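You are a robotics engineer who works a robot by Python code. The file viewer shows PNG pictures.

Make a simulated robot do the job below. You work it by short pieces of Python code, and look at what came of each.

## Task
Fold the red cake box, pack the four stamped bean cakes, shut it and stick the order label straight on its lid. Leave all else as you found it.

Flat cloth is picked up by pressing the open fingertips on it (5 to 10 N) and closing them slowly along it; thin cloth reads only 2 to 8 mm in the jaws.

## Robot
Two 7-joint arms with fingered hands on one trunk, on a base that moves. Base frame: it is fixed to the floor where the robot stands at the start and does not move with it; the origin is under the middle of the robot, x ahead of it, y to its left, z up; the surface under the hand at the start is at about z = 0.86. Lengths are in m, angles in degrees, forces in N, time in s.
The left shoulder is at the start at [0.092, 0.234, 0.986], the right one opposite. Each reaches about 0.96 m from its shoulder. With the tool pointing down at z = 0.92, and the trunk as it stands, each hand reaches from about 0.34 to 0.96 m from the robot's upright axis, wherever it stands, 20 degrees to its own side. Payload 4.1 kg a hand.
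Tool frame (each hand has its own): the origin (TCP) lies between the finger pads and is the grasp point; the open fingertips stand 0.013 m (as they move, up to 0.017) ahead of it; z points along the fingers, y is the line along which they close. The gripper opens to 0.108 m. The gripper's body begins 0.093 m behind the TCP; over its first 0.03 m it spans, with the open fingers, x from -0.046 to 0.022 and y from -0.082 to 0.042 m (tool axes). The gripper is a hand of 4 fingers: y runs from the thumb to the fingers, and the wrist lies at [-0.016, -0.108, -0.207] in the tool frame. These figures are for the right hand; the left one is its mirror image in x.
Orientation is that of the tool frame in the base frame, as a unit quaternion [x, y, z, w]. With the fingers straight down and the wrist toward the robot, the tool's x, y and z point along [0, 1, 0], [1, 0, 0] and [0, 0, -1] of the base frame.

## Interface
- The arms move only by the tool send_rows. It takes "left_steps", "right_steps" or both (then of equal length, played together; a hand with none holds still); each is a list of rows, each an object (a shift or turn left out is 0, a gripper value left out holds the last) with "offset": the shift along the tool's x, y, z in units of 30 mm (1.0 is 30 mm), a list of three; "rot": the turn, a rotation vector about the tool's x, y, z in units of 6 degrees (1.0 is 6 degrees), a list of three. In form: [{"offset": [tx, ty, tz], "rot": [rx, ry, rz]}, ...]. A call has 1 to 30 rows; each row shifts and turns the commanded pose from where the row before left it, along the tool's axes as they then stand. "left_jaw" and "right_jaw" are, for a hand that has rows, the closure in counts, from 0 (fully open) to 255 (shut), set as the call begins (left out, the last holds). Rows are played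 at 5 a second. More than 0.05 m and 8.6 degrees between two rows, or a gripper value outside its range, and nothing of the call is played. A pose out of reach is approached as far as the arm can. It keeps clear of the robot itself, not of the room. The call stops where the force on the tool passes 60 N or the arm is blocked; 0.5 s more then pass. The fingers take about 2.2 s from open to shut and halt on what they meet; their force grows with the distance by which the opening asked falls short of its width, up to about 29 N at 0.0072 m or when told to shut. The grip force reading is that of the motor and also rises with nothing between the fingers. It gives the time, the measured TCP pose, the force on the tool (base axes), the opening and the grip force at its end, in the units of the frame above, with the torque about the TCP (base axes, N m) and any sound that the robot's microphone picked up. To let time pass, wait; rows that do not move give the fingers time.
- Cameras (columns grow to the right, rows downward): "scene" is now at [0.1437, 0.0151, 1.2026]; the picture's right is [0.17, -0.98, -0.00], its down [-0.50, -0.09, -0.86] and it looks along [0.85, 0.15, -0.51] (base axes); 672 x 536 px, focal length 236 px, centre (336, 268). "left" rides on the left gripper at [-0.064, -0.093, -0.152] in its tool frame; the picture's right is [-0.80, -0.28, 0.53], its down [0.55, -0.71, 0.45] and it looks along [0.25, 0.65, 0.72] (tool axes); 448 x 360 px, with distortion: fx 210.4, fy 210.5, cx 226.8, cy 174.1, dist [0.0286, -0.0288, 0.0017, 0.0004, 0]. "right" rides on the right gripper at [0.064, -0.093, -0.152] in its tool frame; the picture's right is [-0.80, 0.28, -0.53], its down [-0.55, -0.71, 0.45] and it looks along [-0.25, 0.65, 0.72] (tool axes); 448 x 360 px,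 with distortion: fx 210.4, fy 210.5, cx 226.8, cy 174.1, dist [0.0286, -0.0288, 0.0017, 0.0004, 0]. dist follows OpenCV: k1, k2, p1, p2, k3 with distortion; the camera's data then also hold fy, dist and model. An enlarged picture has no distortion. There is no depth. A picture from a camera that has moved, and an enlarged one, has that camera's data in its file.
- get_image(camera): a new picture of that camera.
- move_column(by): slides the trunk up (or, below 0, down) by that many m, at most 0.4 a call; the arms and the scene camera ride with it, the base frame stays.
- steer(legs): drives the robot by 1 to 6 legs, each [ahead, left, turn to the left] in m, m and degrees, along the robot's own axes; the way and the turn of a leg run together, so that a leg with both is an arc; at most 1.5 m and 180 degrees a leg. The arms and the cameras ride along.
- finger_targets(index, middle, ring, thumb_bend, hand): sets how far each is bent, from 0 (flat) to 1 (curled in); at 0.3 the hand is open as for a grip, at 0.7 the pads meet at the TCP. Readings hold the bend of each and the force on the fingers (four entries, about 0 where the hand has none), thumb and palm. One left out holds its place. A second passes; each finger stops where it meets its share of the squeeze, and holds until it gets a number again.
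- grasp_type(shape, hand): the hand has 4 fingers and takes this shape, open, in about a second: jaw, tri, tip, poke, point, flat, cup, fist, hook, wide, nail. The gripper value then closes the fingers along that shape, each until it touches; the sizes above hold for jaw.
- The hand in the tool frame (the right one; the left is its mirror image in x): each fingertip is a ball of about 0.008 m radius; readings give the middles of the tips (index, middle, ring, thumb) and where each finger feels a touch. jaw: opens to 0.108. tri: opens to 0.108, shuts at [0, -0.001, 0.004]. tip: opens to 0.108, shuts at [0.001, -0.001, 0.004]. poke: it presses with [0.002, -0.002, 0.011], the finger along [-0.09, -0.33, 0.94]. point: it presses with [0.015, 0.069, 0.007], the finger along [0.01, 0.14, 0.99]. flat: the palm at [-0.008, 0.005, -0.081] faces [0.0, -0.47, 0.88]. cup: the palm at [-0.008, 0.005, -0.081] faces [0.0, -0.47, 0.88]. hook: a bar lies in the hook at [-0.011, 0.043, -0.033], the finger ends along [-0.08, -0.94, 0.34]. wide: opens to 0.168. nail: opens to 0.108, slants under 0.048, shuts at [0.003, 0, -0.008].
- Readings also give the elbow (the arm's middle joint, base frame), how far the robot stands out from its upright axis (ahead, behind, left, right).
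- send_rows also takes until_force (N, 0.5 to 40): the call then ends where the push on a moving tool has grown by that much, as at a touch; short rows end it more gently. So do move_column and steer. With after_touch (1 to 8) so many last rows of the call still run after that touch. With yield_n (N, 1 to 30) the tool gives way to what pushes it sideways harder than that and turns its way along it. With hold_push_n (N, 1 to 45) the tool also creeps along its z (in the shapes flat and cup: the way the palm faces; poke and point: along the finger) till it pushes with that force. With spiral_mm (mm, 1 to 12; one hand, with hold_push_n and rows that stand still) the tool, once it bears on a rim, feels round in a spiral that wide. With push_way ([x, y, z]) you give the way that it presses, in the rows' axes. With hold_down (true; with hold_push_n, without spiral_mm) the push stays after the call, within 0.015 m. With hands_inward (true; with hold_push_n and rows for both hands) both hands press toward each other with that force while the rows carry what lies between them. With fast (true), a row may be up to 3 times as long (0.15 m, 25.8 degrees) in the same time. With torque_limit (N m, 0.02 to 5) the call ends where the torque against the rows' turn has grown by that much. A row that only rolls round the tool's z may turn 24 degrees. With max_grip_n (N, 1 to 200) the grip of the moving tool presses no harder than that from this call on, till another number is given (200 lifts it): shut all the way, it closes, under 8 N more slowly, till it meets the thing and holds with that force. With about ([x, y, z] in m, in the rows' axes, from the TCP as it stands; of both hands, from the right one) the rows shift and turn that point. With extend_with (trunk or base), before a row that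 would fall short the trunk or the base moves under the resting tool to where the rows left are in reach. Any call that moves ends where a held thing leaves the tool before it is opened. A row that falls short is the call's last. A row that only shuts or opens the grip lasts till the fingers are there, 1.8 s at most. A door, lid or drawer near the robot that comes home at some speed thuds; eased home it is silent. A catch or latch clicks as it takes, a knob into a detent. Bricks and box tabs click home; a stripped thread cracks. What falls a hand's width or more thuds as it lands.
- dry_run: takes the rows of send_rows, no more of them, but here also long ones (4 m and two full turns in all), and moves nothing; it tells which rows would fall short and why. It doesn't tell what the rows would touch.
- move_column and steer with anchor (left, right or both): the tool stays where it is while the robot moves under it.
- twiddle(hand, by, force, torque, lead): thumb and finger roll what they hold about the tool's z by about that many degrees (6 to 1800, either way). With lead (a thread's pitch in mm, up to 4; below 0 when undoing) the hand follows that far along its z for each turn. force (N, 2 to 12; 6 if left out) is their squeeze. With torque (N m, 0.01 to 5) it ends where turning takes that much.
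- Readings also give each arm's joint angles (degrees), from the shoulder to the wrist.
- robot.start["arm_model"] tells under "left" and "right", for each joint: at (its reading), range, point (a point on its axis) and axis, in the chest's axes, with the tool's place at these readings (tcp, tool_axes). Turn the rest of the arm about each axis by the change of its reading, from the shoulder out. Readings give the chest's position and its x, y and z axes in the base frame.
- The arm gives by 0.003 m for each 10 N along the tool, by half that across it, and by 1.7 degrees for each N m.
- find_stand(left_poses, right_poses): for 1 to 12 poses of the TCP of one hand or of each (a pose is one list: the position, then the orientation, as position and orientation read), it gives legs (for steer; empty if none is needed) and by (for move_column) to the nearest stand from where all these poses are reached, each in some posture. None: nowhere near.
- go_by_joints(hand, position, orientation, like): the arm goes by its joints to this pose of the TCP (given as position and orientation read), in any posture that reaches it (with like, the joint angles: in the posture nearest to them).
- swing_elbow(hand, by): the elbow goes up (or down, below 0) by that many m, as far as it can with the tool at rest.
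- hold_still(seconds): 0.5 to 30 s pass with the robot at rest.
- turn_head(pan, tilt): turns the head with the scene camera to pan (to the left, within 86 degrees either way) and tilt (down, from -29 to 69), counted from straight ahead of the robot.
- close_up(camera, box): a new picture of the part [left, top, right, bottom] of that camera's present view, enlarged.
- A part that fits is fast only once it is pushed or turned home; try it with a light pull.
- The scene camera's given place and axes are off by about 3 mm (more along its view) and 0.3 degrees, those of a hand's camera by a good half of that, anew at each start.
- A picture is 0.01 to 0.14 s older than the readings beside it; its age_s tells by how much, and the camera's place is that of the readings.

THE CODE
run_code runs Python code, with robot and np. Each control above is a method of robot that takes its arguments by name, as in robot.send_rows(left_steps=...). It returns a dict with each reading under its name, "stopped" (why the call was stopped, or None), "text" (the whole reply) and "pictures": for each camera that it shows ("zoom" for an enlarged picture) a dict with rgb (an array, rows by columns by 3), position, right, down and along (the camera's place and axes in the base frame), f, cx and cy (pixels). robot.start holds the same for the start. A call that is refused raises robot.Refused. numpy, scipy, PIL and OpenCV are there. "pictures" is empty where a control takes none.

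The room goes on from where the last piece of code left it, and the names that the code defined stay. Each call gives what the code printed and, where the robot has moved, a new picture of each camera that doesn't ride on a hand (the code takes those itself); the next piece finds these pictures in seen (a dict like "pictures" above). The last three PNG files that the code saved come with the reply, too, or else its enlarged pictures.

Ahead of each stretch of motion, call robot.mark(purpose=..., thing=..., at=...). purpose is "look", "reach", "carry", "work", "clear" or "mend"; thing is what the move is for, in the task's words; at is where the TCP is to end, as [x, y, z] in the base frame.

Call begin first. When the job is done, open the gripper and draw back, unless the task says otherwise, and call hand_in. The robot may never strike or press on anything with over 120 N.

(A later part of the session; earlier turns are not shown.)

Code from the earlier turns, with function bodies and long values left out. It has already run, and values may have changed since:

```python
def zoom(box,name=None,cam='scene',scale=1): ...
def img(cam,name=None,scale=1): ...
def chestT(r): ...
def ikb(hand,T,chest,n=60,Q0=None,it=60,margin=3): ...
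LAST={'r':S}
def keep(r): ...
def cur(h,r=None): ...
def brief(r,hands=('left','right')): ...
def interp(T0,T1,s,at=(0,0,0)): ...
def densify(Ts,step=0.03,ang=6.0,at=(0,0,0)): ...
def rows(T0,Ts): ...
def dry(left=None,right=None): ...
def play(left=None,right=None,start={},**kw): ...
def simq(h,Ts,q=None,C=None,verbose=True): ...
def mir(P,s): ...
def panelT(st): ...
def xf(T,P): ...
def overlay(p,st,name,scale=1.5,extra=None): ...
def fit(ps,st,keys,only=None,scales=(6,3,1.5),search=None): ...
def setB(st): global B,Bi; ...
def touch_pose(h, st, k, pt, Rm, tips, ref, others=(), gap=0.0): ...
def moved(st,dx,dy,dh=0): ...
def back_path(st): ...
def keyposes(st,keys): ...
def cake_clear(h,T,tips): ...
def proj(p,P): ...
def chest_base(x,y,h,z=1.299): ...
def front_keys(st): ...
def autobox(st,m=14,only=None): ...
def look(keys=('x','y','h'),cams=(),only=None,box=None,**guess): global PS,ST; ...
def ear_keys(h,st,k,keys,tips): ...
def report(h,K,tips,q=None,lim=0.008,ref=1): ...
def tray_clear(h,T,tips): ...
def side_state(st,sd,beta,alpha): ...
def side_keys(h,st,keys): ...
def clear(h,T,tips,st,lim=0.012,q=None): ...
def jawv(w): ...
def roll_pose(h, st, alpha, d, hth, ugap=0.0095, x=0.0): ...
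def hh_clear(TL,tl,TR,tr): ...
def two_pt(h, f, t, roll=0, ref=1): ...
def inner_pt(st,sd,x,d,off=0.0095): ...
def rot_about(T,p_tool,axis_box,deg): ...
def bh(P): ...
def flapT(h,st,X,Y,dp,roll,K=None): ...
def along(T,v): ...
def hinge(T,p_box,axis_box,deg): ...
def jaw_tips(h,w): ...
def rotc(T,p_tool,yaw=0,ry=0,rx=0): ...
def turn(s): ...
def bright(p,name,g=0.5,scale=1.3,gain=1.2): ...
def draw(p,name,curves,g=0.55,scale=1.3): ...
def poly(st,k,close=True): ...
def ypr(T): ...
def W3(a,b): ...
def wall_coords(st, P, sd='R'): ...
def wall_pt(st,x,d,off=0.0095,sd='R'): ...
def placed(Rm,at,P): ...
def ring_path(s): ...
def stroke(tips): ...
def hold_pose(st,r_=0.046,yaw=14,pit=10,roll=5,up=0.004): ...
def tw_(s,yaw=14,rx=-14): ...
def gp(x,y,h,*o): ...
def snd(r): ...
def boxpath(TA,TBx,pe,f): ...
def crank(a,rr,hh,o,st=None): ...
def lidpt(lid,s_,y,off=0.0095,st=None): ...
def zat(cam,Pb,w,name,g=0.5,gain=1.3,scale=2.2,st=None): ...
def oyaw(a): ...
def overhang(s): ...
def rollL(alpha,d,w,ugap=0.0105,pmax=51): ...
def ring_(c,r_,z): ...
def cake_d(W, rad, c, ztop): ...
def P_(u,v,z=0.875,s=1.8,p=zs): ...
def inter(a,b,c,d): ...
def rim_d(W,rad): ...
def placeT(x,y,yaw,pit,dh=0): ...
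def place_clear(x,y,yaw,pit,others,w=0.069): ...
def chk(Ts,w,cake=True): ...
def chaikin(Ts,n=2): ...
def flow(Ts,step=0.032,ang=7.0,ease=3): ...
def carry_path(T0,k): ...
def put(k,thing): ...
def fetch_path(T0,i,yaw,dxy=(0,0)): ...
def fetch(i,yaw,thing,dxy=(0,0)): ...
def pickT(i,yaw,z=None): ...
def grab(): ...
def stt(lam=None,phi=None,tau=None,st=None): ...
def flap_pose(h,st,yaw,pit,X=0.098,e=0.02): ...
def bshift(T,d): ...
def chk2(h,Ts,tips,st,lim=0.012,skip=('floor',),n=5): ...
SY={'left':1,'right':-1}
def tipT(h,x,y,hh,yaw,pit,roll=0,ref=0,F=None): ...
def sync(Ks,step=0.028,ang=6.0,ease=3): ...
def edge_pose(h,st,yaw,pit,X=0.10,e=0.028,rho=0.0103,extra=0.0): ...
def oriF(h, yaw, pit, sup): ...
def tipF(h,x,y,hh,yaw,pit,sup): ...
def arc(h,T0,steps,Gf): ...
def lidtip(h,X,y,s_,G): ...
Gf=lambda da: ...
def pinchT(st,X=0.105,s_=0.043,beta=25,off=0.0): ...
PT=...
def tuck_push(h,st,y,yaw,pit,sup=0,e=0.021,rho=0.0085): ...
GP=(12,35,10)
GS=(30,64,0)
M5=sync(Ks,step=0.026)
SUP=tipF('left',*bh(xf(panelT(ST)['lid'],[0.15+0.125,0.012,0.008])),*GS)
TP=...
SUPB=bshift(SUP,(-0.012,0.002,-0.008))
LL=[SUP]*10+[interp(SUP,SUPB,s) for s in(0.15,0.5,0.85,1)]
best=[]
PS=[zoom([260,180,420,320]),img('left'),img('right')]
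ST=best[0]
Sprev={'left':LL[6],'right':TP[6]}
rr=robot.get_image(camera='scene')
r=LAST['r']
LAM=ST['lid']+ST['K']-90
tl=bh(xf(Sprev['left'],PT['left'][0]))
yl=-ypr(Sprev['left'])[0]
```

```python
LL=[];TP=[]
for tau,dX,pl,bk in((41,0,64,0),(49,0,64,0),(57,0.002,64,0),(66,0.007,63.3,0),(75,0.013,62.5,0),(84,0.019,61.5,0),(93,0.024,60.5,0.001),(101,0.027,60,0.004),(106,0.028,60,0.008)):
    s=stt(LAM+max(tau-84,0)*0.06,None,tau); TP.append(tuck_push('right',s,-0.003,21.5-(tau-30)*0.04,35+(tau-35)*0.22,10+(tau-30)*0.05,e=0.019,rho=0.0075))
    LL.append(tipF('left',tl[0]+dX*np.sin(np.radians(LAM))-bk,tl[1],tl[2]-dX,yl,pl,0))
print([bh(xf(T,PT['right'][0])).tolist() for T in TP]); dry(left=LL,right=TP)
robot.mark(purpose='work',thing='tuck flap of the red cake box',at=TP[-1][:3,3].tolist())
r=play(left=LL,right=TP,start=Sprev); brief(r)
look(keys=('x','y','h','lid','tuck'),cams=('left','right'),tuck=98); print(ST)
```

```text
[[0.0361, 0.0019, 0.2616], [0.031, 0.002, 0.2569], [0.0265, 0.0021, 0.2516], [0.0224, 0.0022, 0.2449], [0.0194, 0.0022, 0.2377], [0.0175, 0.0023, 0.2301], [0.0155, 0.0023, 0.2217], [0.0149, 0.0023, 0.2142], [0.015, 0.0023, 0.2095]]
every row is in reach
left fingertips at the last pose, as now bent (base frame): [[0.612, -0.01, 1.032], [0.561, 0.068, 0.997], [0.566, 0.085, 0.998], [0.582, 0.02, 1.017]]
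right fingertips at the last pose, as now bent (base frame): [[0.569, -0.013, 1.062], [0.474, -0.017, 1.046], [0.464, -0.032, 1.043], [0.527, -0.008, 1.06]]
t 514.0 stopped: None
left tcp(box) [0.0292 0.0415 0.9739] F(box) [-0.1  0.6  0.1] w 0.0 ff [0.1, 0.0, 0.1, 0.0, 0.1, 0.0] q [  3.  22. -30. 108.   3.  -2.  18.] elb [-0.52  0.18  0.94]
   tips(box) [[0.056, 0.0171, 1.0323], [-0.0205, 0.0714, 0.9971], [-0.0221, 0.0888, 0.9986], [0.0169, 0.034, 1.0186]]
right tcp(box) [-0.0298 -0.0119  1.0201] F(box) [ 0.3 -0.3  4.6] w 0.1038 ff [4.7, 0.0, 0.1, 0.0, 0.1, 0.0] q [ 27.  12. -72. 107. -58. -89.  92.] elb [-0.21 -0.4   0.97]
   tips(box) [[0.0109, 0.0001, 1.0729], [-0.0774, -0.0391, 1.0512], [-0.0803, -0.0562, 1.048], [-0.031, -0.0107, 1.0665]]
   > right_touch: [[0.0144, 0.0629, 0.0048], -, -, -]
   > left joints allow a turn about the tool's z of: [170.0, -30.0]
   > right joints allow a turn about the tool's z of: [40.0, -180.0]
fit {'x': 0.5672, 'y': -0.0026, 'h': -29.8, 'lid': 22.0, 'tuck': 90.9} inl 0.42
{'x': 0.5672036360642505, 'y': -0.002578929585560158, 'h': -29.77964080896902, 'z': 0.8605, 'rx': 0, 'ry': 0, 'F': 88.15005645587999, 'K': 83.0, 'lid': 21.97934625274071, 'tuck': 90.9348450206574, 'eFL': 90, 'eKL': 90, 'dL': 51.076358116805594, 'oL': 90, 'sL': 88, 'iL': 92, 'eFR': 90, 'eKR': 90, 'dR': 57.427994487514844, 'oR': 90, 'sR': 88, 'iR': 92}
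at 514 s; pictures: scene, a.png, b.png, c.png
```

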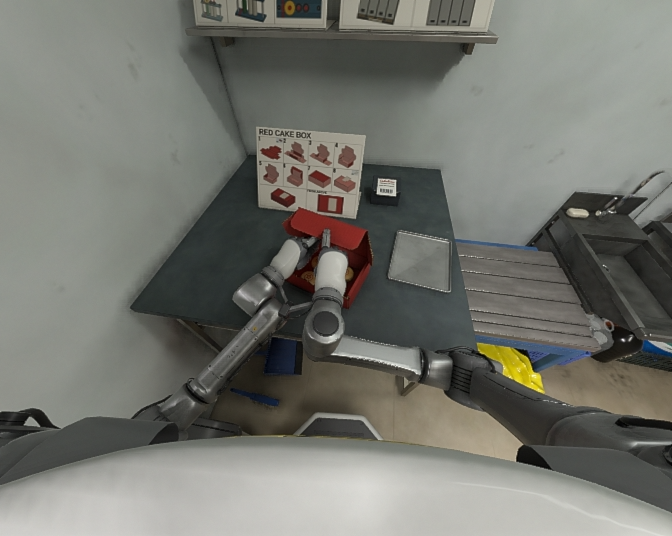

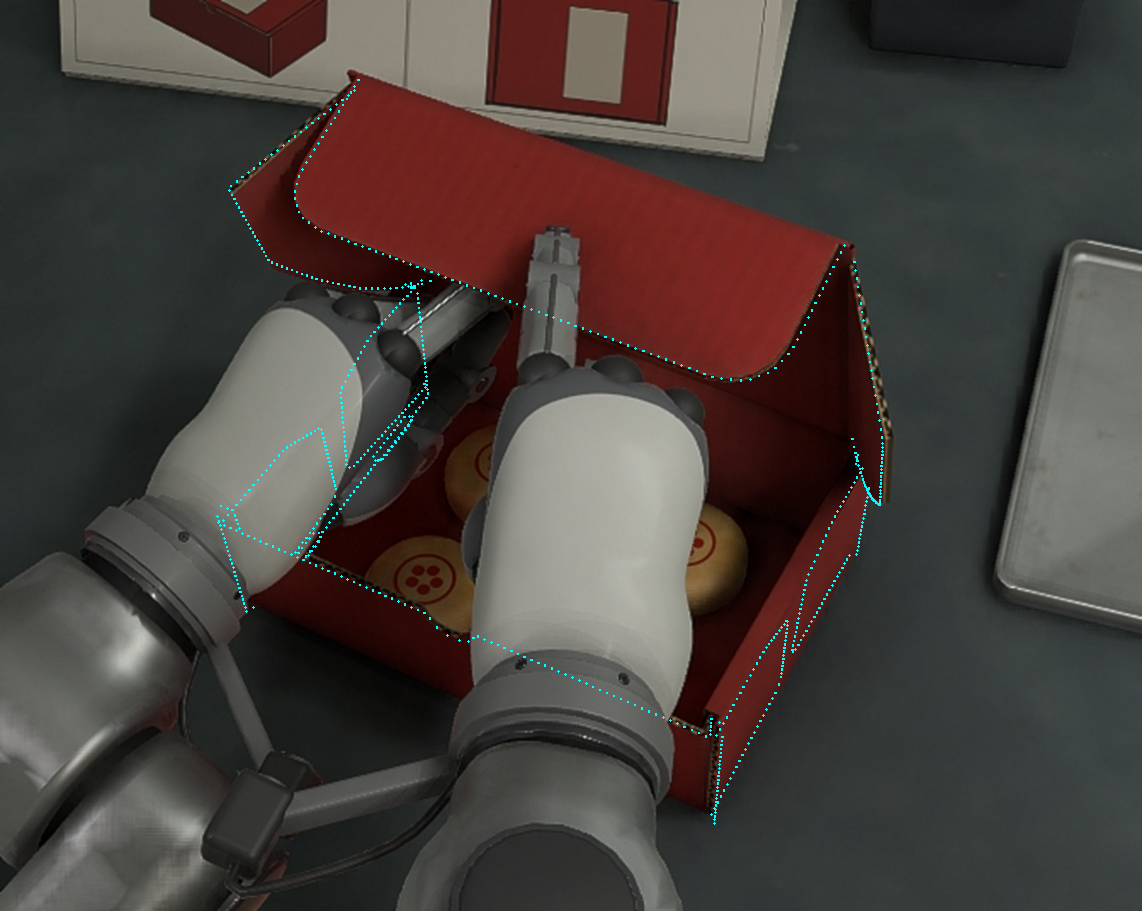

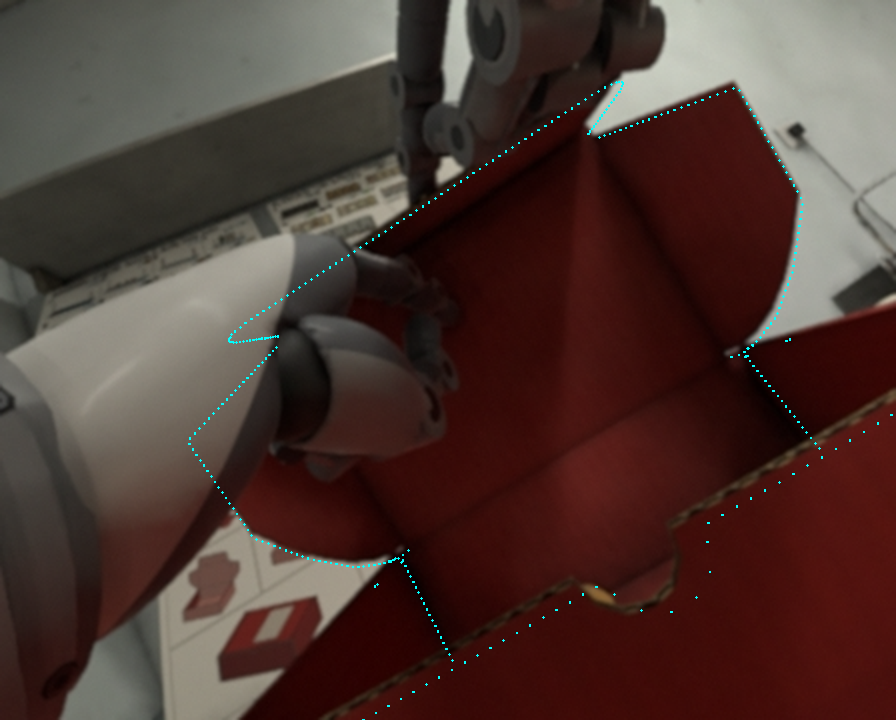

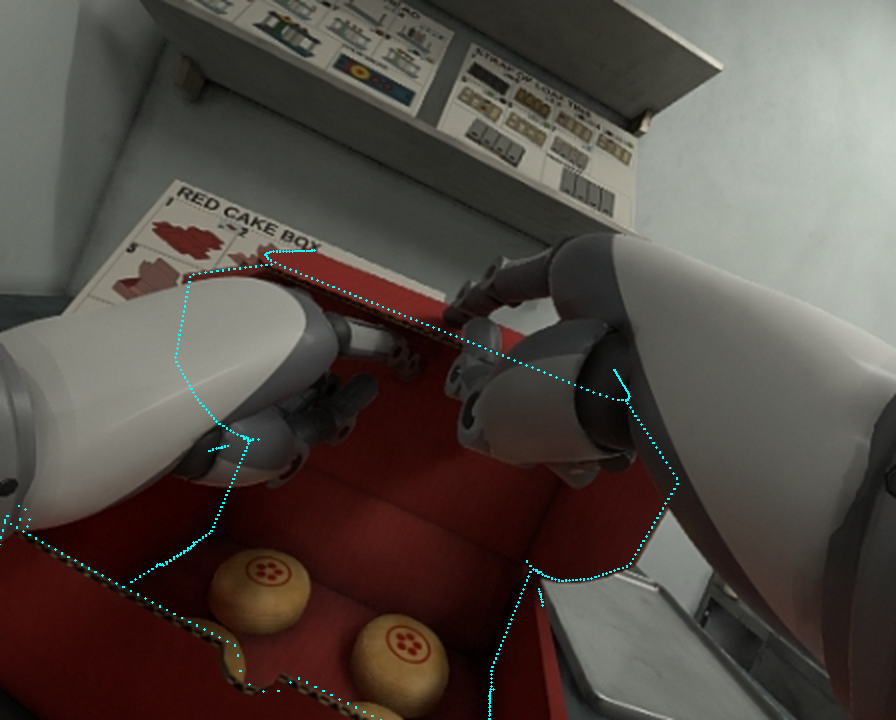

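```python
Sprev={'left':LL[-1],'right':TP[-1]}
def pinchT(h,st,X=0.105,s_=0.043,beta=25,off=0.0):
    sy=SY[h]; b=np.radians(beta); y=np.array([0,0,1.]); z=np.array([-np.cos(b),-sy*np.sin(b),0]); T=np.eye(4); T[:3,:3]=np.c_[np.cross(y,z),y,z]
    T[:3,3]=np.array([0.15+X,sy*(0.1075+s_),off])-T[:3,:3]@[0,0,0.003]
    return panelT(st)['dL' if sy>0 else 'dR']@T
r=LAST['r']; C=chestT(r)
for X,s_,b0,b1 in((0.09,0.043,60,42),(0.085,0.045,55,40),(0.095,0.04,65,45)):
    print(X,s_,b0,b1); q=r['left_joint angles']
    Ts=[pinchT('left',stt(l,94,49),X,s_,b0+(b1-b0)*(l-4)/46) for l in(4,15,27,38,50)]
    print('  open',clear('left',Ts[0],jaw_tips('left',0.085),stt(4,55,49),0.015))
    out=simq('left',densify([cur('left'),along(Ts[0],(0,0,-0.08))]+Ts,step=0.02))
    for l,T in zip((4,15,27,38,50),Ts):
        q=ikb('left',T,C,Q0=[out[-1][0]],it=80)[0]
        print('  ',l,bh(T[:3,3]),[c for c in clear('left',T,jaw_tips('left',0.003),stt(l,94,49),0.015,q=q[0] if len(q) else None) if c[1]!='dL'])
```

```text
0.09 0.043 60 42
  open [(1, 'dL', 'thumb'), (4, 'dL', 'thumb tip')]
    [  5.  26. -32. 109.   2.  -1.  17.] [-0.55  0.12  0.95]
    [ 12.  43. -40. 112.  -1.   1.  14.] [-0.55  0.22  1.02]
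    [ 21.  58. -50. 115.  -6.   3.  10.] [-0.54  0.29  1.11]
    [ 36.  71. -64. 118. -12.   4.   7.] [-0.53  0.33  1.2 ]
    [ 45.  66. -71. 108. -13.   6.   5.] [-0.47  0.33  1.21]
    [ 27.  57. -55. 104. -17.  11.  -9.] [-0.51  0.29  1.11]
    [ 11.  44. -40.  96. -19.  25. -28.] [-0.55  0.22  1.02]
    [  9.  41. -37.  93. -19.  30. -33.] [-0.56  0.2   1.01]
   4 [0.0341 0.1043 0.1606] []
   15 [0.0183 0.1043 0.1493] []
   27 [0.0039 0.1043 0.1338] []
   38 [-0.0063  0.1043  0.1172] []
   50 [-0.0136  0.1044  0.0973] [(-4, 'table', 'arm'), (-2, 'table', 'camera'), (2, 'F', 'index')]
0.085 0.045 55 40
  open [(1, 'dL', 'thumb'), (3, 'dL', 'thumb tip')]
    [  5.  26. -32. 109.   2.  -1.  17.] [-0.55  0.12  0.95]
    [ 13.  44. -41. 112.   0.   0.  15.] [-0.54  0.23  1.03]
    [ 25.  61. -53. 115.  -3.   2.  13.] [-0.53  0.3   1.13]
    [ 44.  73. -72. 118.  -9.   4.  10.] [-0.51  0.34  1.24]
    [ 52.  68. -80. 108. -10.   6.   8.] [-0.46  0.33  1.24]
    [ 31.  60. -60. 104. -14.  10.  -6.] [-0.5   0.3   1.14]
    [ 13.  46. -42.  97. -18.  23. -27.] [-0.55  0.23  1.03]
    [ 11.  42. -40.  93. -18.  28. -32.] [-0.55  0.21  1.01]
   4 [0.0326 0.1042 0.1557] []
   15 [0.0178 0.1042 0.1441] []
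   27 [0.0044 0.1042 0.1286] []
   38 [-0.0048  0.1042  0.1122] []
   50 [-0.0111  0.1042  0.0927] [(-2, 'table', 'arm'), (-1, 'F', 'index'), (-1, 'table', 'camera')]
0.095 0.04 65 45
  open [(1, 'dL', 'thumb'), (6, 'dL', 'thumb tip')]
    [  5.  25. -32. 109.   2.  -1.  17.] [-0.55  0.11  0.95]
    [ 10.  40. -38. 111.  -2.   2.  13.] [-0.55  0.2   1.  ]
    [ 17.  53. -45. 114.  -8.   4.   8.] [-0.55  0.26  1.07]
    [ 26.  65. -54. 116. -14.   5.   4.] [-0.54  0.31  1.15]
    [ 36.  66. -63. 111. -17.   6.   2.] [-0.5   0.32  1.18]
    [ 28.  57. -54. 103. -19.  11.  -7.] [-0.5   0.29  1.12]
    [ 12.  45. -39.  98. -21.  23. -25.] [-0.55  0.23  1.03]
    [  8.  39. -35.  92. -21.  32. -35.] [-0.56  0.19  1.  ]
   4 [0.0367 0.1045 0.1655] []
   15 [0.0199 0.1045 0.1547] []
   27 [0.0042 0.1045 0.1394] []
   38 [-0.007   0.1045  0.1228] []
   50 [-0.0155  0.1046  0.1027] [(-10, 'table', 'arm'), (-5, 'table', 'camera'), (4, 'F', 'index')]
at 514 s; pictures: none, as the robot has not moved
```

```python
for X,s_ in((0.085,0.046),(0.095,0.046),(0.095,0.05),(0.1,0.05)):
    for b in(25,32,40,48):
        s=stt(45,94,49); T=pinchT('left',s,X,s_,b); q=ikb('left',T,C,Q0=[[12,45,-40,97,-19,25,-27]],it=80)[0]
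        print(X,s_,b,[c for c in clear('left',T,jaw_tips('left',0.003),s,0.025,q=q[0]) if c[1] in('tuck','lid','table','F')][:4],'| open',[c for c in clear('left',T,jaw_tips('left',0.06),s,0.02) if c[1] in('tuck','lid')][:2])
```

```text
0.085 0.046 25 [(-10, 'tuck', 'palm'), (-1, 'tuck', 'ring')] | open [(-10, 'tuck', 'palm'), (-1, 'tuck', 'ring')]
0.085 0.046 32 [(1, 'tuck', 'palm')] | open [(1, 'tuck', 'palm'), (8, 'tuck', 'ring')]
0.085 0.046 40 [] | open [(14, 'lid', 'ring tip'), (15, 'tuck', 'palm')]
0.085 0.046 48 [(-5, 'table', 'arm'), (-2, 'table', 'camera'), (2, 'F', 'index')] | open []
0.095 0.046 25 [(-14, 'tuck', 'palm'), (-9, 'tuck', 'ring')] | open [(-14, 'tuck', 'palm'), (-9, 'tuck', 'ring')]
0.095 0.046 32 [(-2, 'tuck', 'palm'), (1, 'tuck', 'ring')] | open [(-2, 'tuck', 'palm'), (1, 'tuck', 'ring')]
0.095 0.046 40 [] | open [(12, 'tuck', 'palm'), (14, 'lid', 'ring tip')]
0.095 0.046 48 [(2, 'table', 'arm')] | open [(16, 'lid', 'ring tip')]
0.095 0.05 25 [(-10, 'tuck', 'palm'), (-6, 'tuck', 'ring')] | open [(-10, 'tuck', 'palm'), (-6, 'tuck', 'ring')]
0.095 0.05 32 [(2, 'tuck', 'palm')] | open [(2, 'tuck', 'palm'), (5, 'tuck', 'ring')]
0.095 0.05 40 [] | open [(16, 'tuck', 'palm'), (17, 'lid', 'ring tip')]
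0.095 0.05 48 [(-1, 'table', 'arm'), (2, 'table', 'camera')] | open []
0.1 0.05 25 [(-8, 'tuck', 'palm'), (-8, 'tuck', 'ring')] | open [(-8, 'tuck', 'palm'), (-8, 'tuck', 'ring')]
0.1 0.05 32 [(3, 'tuck', 'palm'), (3, 'tuck', 'ring')] | open [(3, 'tuck', 'palm'), (3, 'tuck', 'ring')]
0.1 0.05 40 [] | open [(14, 'tuck', 'ring'), (16, 'tuck', 'palm')]
0.1 0.05 48 [(2, 'table', 'arm')] | open []
at 514 s; pictures: none, as the robot has not moved
```

```python
XP,SP_,BP=0.092,0.046,42
s4=stt(4,94,49); srest=stt(4,55,49)
PIN=pinchT('left',s4,XP,SP_,BP); PREP=along(PIN,(0,-0.012,-0.075))
tl=bh(xf(Sprev['left'],PT['left'][0])); tr=bh(xf(Sprev['right'],PT['right'][0])); print(tl,np.round(ypr(Sprev['left'])),tr,np.round(ypr(Sprev['right'])),bh(PREP[:3,3]),np.round(ypr(PREP)))
GR=(38,50,0)
L1=bshift(Sprev['left'],(-0.012,0,0.002)); L2=bshift(Sprev['left'],(-0.075,0.02,0.022))
L3=bshift(interp(L2,PREP,0.5),(-0.045,0.0,0.02))
RS=tipF('right',*bh(xf(panelT(s4)['lid'],[0.15+0.097,-0.165,0.038])),*GR)
R1=bshift(Sprev['right'],(0.004,-0.004,0.04)); R2=bshift(interp(Sprev['right'],RS,0.35),(-0.01,-0.02,0.095)); R3=bshift(RS,(-0.012,-0.03,0.055))
Ks={'left':[Sprev['left'],L1,L2,L3,bshift(PREP,(-0.012,0,0.008)),PREP],'right':[Sprev['right'],R1,R2,R3,RS]}
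M6=sync(Ks,step=0.026,ang=7)
print(len(M6['left']),len(M6['right']))
chk2('left',M6['left'],PT['left'],stt(6,55,52),0.015); chk2('left',M6['left'][:3],PT['left'],stt(12,55,80),0.015); chk2('right',M6['right'][4:],PT['right'],srest,0.015)
print([hh_clear(a,PT['left'],b,PT['right']) for a,b in zip([Sprev['left']]+M6['left'],[Sprev['right']]+M6['right'])][:9])
print(clear('left',PREP,jaw_tips('left',0.108),srest,0.03))
dry(left=M6['left'],right=M6['right'])
```

```text
[0.0421 0.0134 0.1696] [-11.  60.  -0.] [ 0.0058 -0.0055  0.2095] [20. 50. 12.] [-0.0231  0.1126  0.2152] [-86.   0.  46.]
17 17
left [] [  79.   77. -105.  113.   -7.   12.   25.]
left [] [ -2.  26. -29. 116.   2.  -2.  19.]
right [((6, 'tuck', 'index tip'), [-0.027, -0.08, 0.221]), ((7, 'tuck', 'index tip'), [-0.026, -0.089, 0.224]), ((7, 'tuck', 'index tip'), [-0.025, -0.1, 0.224]), ((7, 'tuck', 'index tip'), [-0.023, -0.11, 0.224]), ((7, 'tuck', 'index tip'), [-0.022, -0.12, 0.222])] [ 17.  51. -69. 121. -61. -58. 102.]
[(0.021, 'index', 'index tip'), (0.026, 'index', 'index tip'), (0.04, 'index', 'index tip'), (0.059, 'index', 'thumb'), (0.079, 'index', 'thumb'), (0.095, 'index', 'thumb'), (0.111, 'index tip', 'thumb'), (0.125, 'index tip', 'index tip'), (0.139, 'index tip', 'index tip')]
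[(24, 'tuck', 'ring'), (25, 'tuck', 'ring tip')]
every row is in reach
left fingertips at the last pose, as now bent (base frame): [[0.563, 0.05, 1.065], [0.573, 0.13, 1.125], [0.579, 0.129, 1.141], [0.561, 0.089, 1.088]]
right fingertips at the last pose, as now bent (base frame): [[0.522, -0.166, 1.025], [0.432, -0.205, 1.01], [0.428, -0.222, 1.011], [0.48, -0.176, 1.02]]
at 514 s; pictures: scene
```

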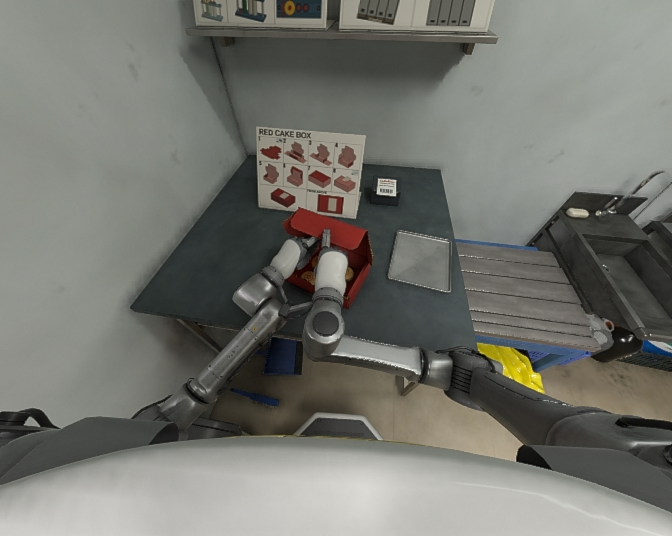

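```python
R1=bshift(Sprev['right'],(-0.004,-0.004,0.035)); R2=bshift(interp(Sprev['right'],RS,0.4),(-0.035,-0.015,0.05)); R3=bshift(RS,(-0.035,-0.018,0.018))
Ks['right']=[Sprev['right'],R1,R2,R3,RS]
M6=sync(Ks,step=0.026,ang=7)
chk2('right',M6['right'][4:],PT['right'],srest,0.02)
print([hh_clear(a,PT['left'],b,PT['right'])[0] for a,b in zip([Sprev['left']]+M6['left'],[Sprev['right']]+M6['right'])][:9])
d=robot.dry_run(left_steps=rows(Sprev['left'],M6['left']),right_steps=rows(Sprev['right'],M6['right']))['text']; print(d[:60])
if d.startswith('every row'):
    robot.mark(purpose='reach',thing='dust flaps of the red cake box',at=PREP[:3,3].tolist())
    r=play(left=M6['left'],right=M6['right'],start=Sprev)
    if not r['stopped']: r=keep(robot.grasp_type(shape='jaw',hand='left'))
    brief(r)
    look(keys=('x','y','h','lid','tuck','dL','dR'),cams=('left','right'),tuck=49,lid=11,dL=55,dR=55); print(ST)
```

```text
right [((16, 'dR', 'index tip'), [0.012, -0.206, 0.118]), ((16, 'dR', 'index tip'), [0.016, -0.204, 0.116]), ((17, 'dR', 'index tip'), [-0.024, -0.194, 0.146]), ((19, 'dR', 'index tip'), [-0.027, -0.186, 0.151]), ((19, 'dR', 'index tip'), [-0.021, -0.201, 0.142])] [ 21.  53. -74. 121. -60. -62. 105.]
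[0.021, 0.026, 0.037, 0.055, 0.067, 0.077, 0.089, 0.101, 0.114]
every row is in reach
left fingertips at the last pose, as n
t 518.7 stopped: None
left tcp(box) [-0.0226  0.1131  1.0764] F(box) [-0.8  0.2  0.1] w 0.1017 ff [0.0, 0.0, 0.0, 0.1, 0.0, 0.0] q [  78.   77. -103.  114.   -8.   12.   26.] elb [-0.46  0.34  1.36]
   tips(box) [[-0.0215, 0.0529, 1.0674], [-0.0084, 0.0618, 1.0802], [0.0024, 0.0598, 1.095], [-0.0205, 0.1698, 1.0786]]
right tcp(box) [ 0.0152 -0.2043  0.9757] F(box) [0.7 0.3 0.9] w 0.0 ff [0.0, 0.0, 0.0, 0.0, 0.0, 0.0] q [ 21.  54. -74. 122. -61. -62. 106.] elb [-0.11 -0.69  1.07]
   tips(box) [[0.04, -0.1658, 1.0281], [-0.0191, -0.2445, 1.0101], [-0.0138, -0.2613, 1.0103], [0.0078, -0.196, 1.0208]]
fit {'x': 0.568, 'y': -0.0016, 'h': -30.6, 'lid': 7.2, 'tuck': 44.7, 'dL': 55.7, 'dR': 56.0} inl 0.52
{'x': 0.5679653586658951, 'y': -0.0016249152006066526, 'h': -30.59010403777162, 'z': 0.8605, 'rx': 0, 'ry': 0, 'F': 88.15005645587999, 'K': 83.0, 'lid': 7.2105833051587185, 'tuck': 44.72043251593739, 'eFL': 90, 'eKL': 90, 'dL': 55.66250209977711, 'oL': 90, 'sL': 88, 'iL': 92, 'eFR': 90, 'eKR': 90, 'dR': 56.014863502165376, 'oR': 90, 'sR': 88, 'iR': 92}
at 519 s; pictures: scene, a.png, b.png, c.png
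```

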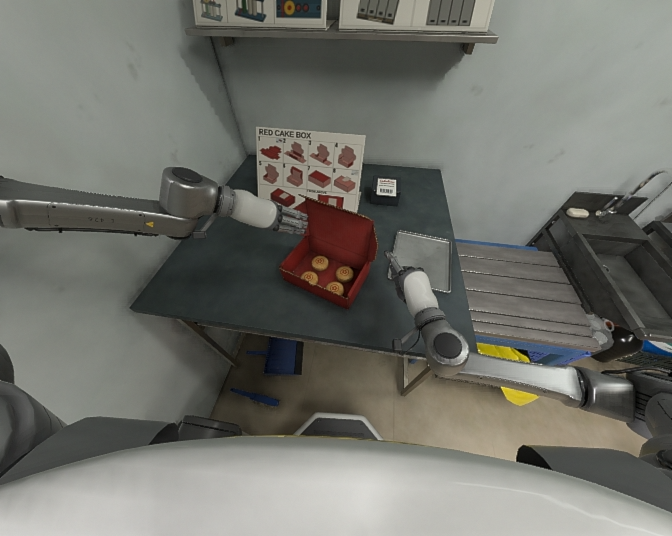

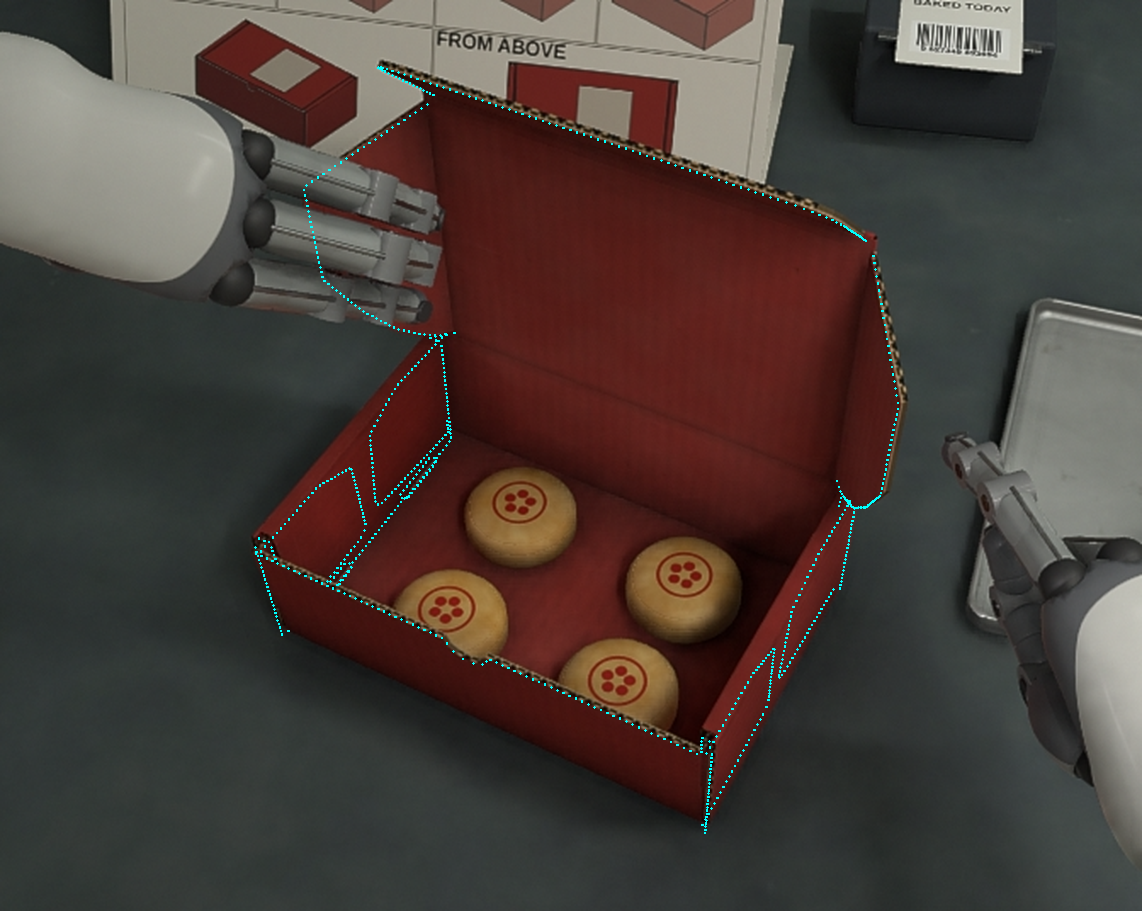

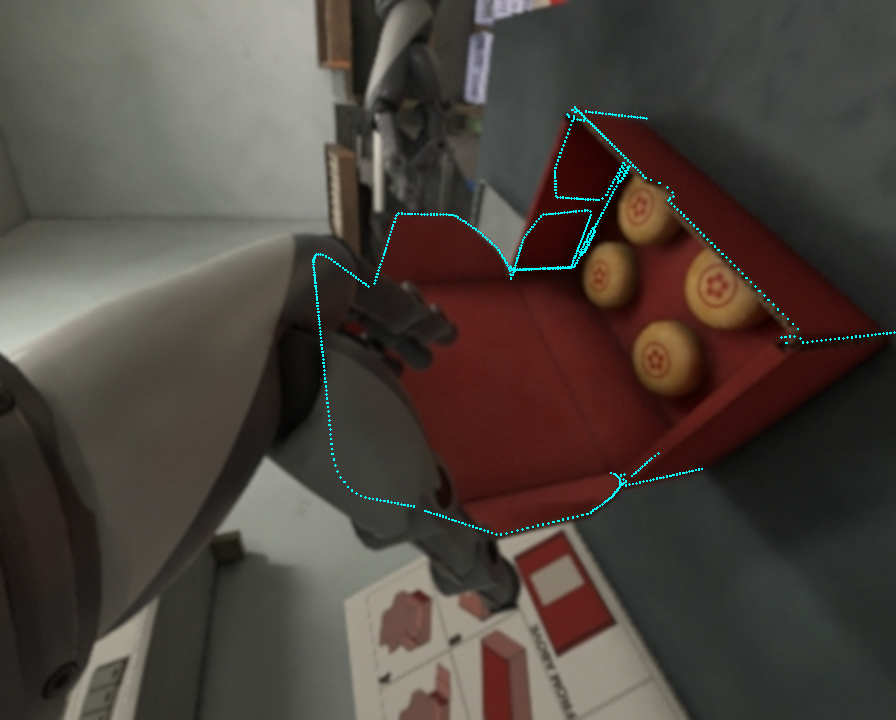

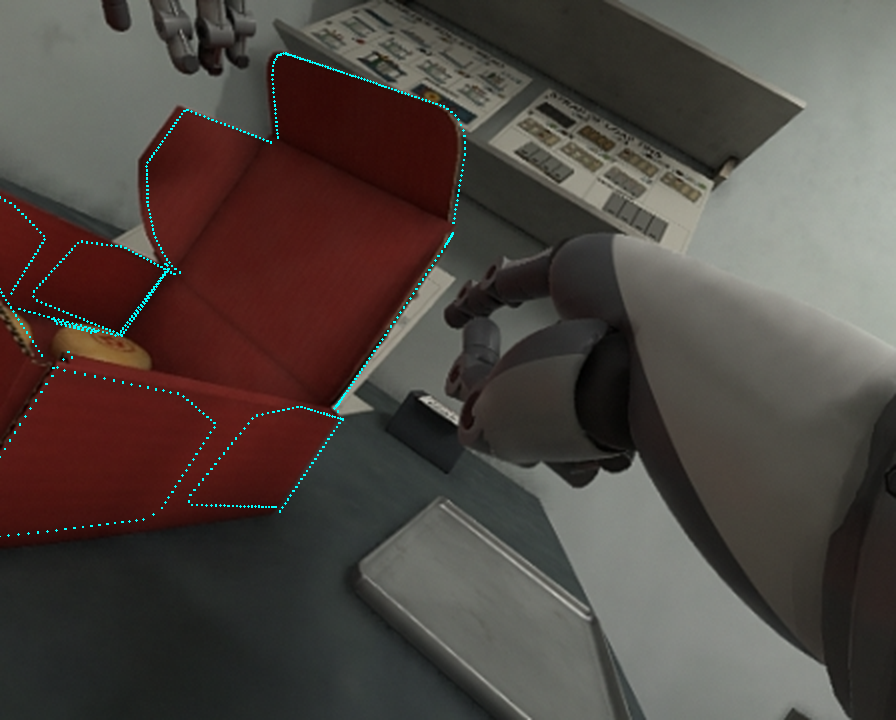

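```python
VIS=['floor','F','K','lid','tuck','dL','dR','oL','oR','sL','sR']
try:
    look(keys=('x','y','h','K','F','lid','tuck','dL','dR'),cams=('left','right'),only=VIS)
except Exception as e: print('ERR',e)
LAM=ST['lid']+ST['K']-90; print(LAM, bh(xf(panelT(ST)['lid'],[0.15,0,0])))
Sprev={h:M6[h][-1] for h in PT}
s4=stt(LAM,94); PIN=pinchT('left',s4,XP,SP_,BP); PIN0=along(PIN,(0,-0.011,0))
AL=flow([Sprev['left'],along(PIN0,(0,0,-0.04)),PIN0],step=0.018,ease=2)
chk2('left',[Sprev['left']]+AL,jaw_tips('left',0.092),ST,0.02)
def rflap(st,X=0.095,s_=0.043,G=GR,extra=0.001):
    return tipF('right',*bh(xf(panelT(st)['dR'],[0.15+X,-(0.1075+s_),-(0.0095-extra)])),*G)
for f in(56,70,82,95): 
    s=stt(LAM,f); T=rflap(s,s_=0.048-(f-56)*0.00014); print(f,bh(xf(T,PT['right'][0])),clear('right',T,PT['right'],s,0.01))
```

```text
fit {'x': 0.5699, 'y': -0.0004, 'h': -30.6, 'K': 85.5, 'F': 87.2, 'lid': 4.0, 'tuck': 45.4, 'dL': 58.3, 'dR': 53.7} inl 0.71
-0.4857484005906514 [0.0827 0.     0.0728]
left [((14, 'lid', 'ring tip'), [0.035, 0.115, 0.167]), ((17, 'dL', 'thumb tip'), [0.024, 0.114, 0.179]), ((18, 'dL', 'thumb tip'), [0.019, 0.114, 0.185]), ((18, 'dL', 'thumb'), [0.03, 0.115, 0.173]), ((20, 'dL', 'thumb tip'), [0.014, 0.114, 0.19])] [  79.   65. -107.   98.   -5.   18.   27.]
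56 [ 0.0485 -0.1414  0.1681] [(-1, 'dR', 'index'), (-1, 'dR', 'index tip')]
70 [ 0.0432 -0.1312  0.1681] [(-1, 'dR', 'index tip'), (1, 'dR', 'index')]
82 [ 0.0408 -0.1221  0.1681] [(-1, 'dR', 'index tip'), (3, 'dR', 'index')]
95 [ 0.0404 -0.1123  0.1681] [(-1, 'dR', 'index tip'), (4, 'dR', 'index')]
at 519 s; pictures: a.png, b.png, c.png
```

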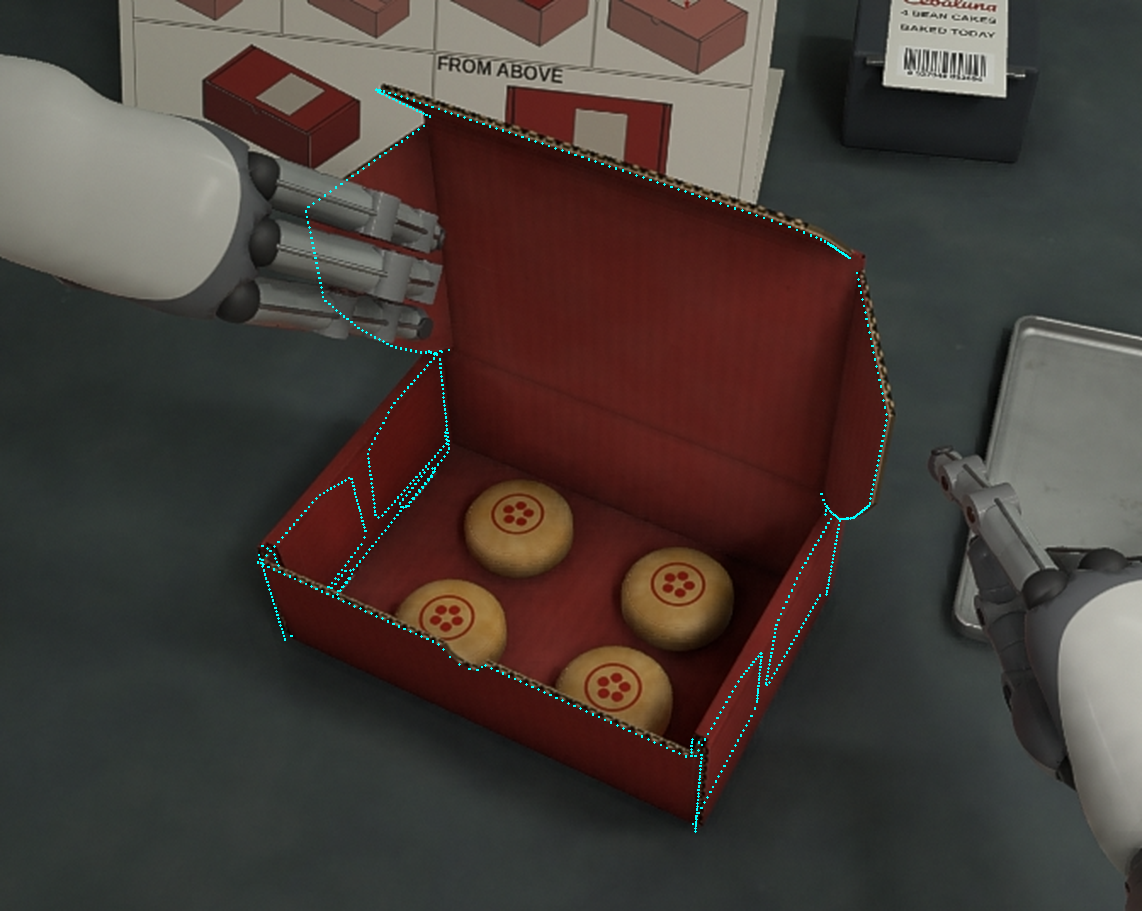

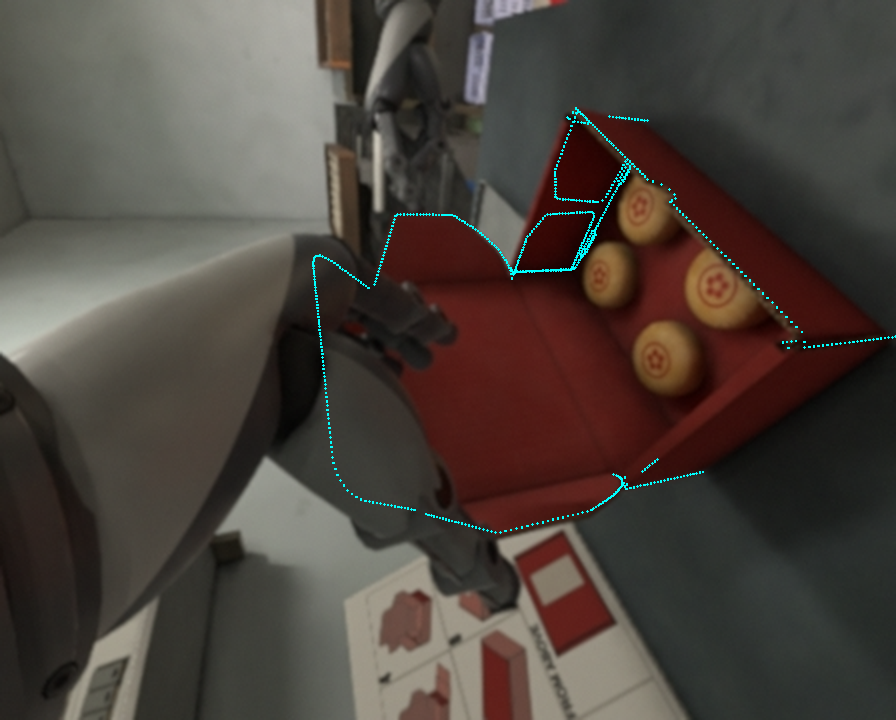

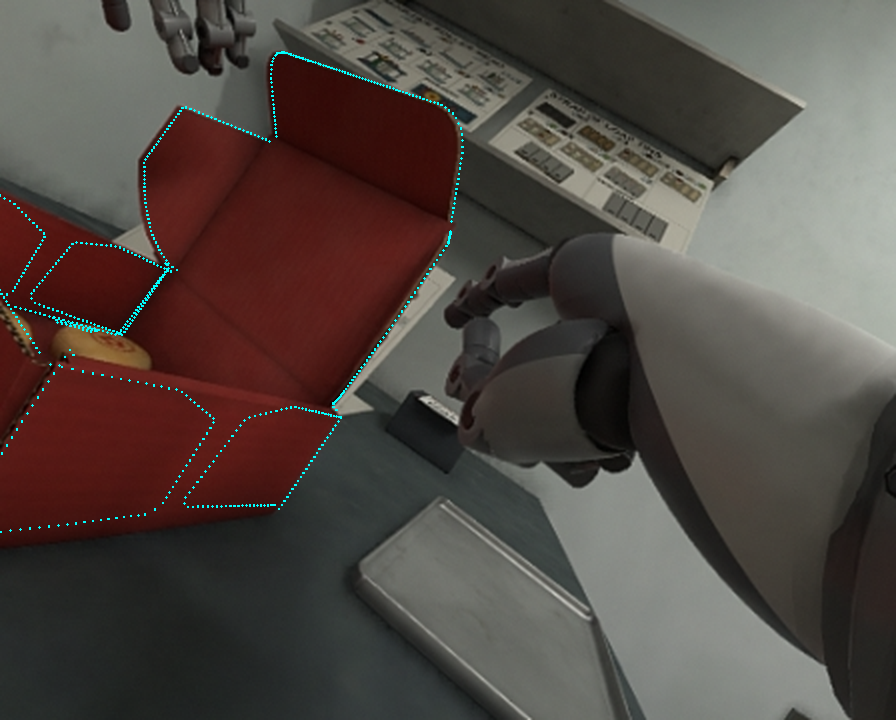

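```python
ST.update(x=0.5692,y=-0.001,K=85.0,lid=4.8); setB(ST); LAM=ST['lid']+ST['K']-90
s4=stt(LAM,94); PIN=pinchT('left',s4,XP,SP_,BP); PIN0=along(PIN,(0,-0.009,0))
AL=flow([Sprev['left'],along(PIN0,(0,0,-0.04)),PIN0],step=0.018,ease=2)
robot.mark(purpose='reach',thing='dust flaps of the red cake box',at=PIN[:3,3].tolist())
r=play(left=AL,start=Sprev,left_jaw=jawv(0.088))
if not r['stopped']:
    RF=[rflap(stt(LAM,f),s_=0.048-(f-56)*0.00014) for f in(56,63,70,77,84,90,95)]
    RR=[interp(Sprev['right'],RF[0],s) for s in(0.3,0.7)]+RF+[RF[-1]]*2
    CL=[interp(PIN0,PIN,min(1,(i+1)/7)) for i in range(len(RR))]
    robot.mark(purpose='work',thing='dust flaps of the red cake box',at=PIN[:3,3].tolist())
    r=play(left=CL,right=RR,start={'left':AL[-1],'right':Sprev['right']},left_jaw=255,max_grip_n=22)
brief(r)
look(keys=('x','y','h','lid','tuck','dL','dR'),cams=('left','right'),only=VIS,dL=94,dR=94); print(ST)
```

```text
t 523.7 stopped: None
left tcp(box) [0.0376 0.1051 1.0276] F(box) [-0.8  0.3  0.2] w 0.0318 ff [0.1, 0.0, 0.0, 0.1, 0.7, 0.1] q [  79.   65. -106.  100.   -6.   16.   27.] elb [-0.39  0.31  1.34]
   tips(box) [[0.0348, 0.0925, 1.0184], [0.0484, 0.095, 1.031], [0.0583, 0.0936, 1.0459], [0.0401, 0.1454, 1.028]]
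right tcp(box) [ 0.0151 -0.1535  0.9772] F(box) [-0.3 -1.8 -0.3] w 0.0 ff [1.6, 0.1, 0.0, 0.0, 0.0, 0.0] q [ 24.  44. -75. 119. -57. -65.  99.] elb [-0.09 -0.63  1.04]
   tips(box) [[0.0405, -0.1145, 1.0292], [-0.0196, -0.1936, 1.0113], [-0.0143, -0.2105, 1.0115], [0.0075, -0.1453, 1.0222]]
   > left_mean force: [-0.07, 0.41, -0.28]
   > left_touch: [-, -, -, [0.0038, -0.036, -0.0193]]
   > right_mean force: [-0.37, -1.19, -0.06]
   > right_touch: [[0.0197, 0.0741, 0.0066], -, -, -]
   > left joints allow a turn about the tool's z of: [230.0, -150.0]
   > right joints allow a turn about the tool's z of: [110.0, -140.0]
fit {'x': 0.5727, 'y': 0.0049, 'h': -30.6, 'lid': 4.9, 'tuck': 45.3, 'dL': 105.2, 'dR': 88.0} inl 0.72
{'x': 0.5726771529141246, 'y': 0.004875303395615439, 'h': -30.6009812671625, 'z': 0.8605, 'rx': 0, 'ry': 0, 'F': 87.21740836484497, 'K': 85.0, 'lid': 4.891099254273603, 'tuck': 45.3403317401173, 'eFL': 90, 'eKL': 90, 'dL': 105.23969780575719, 'oL': 90, 'sL': 88, 'iL': 92, 'eFR': 90, 'eKR': 90, 'dR': 88.02941038308822, 'oR': 90, 'sR': 88, 'iR': 92}
at 524 s; pictures: scene, a.png, b.png, c.png
```

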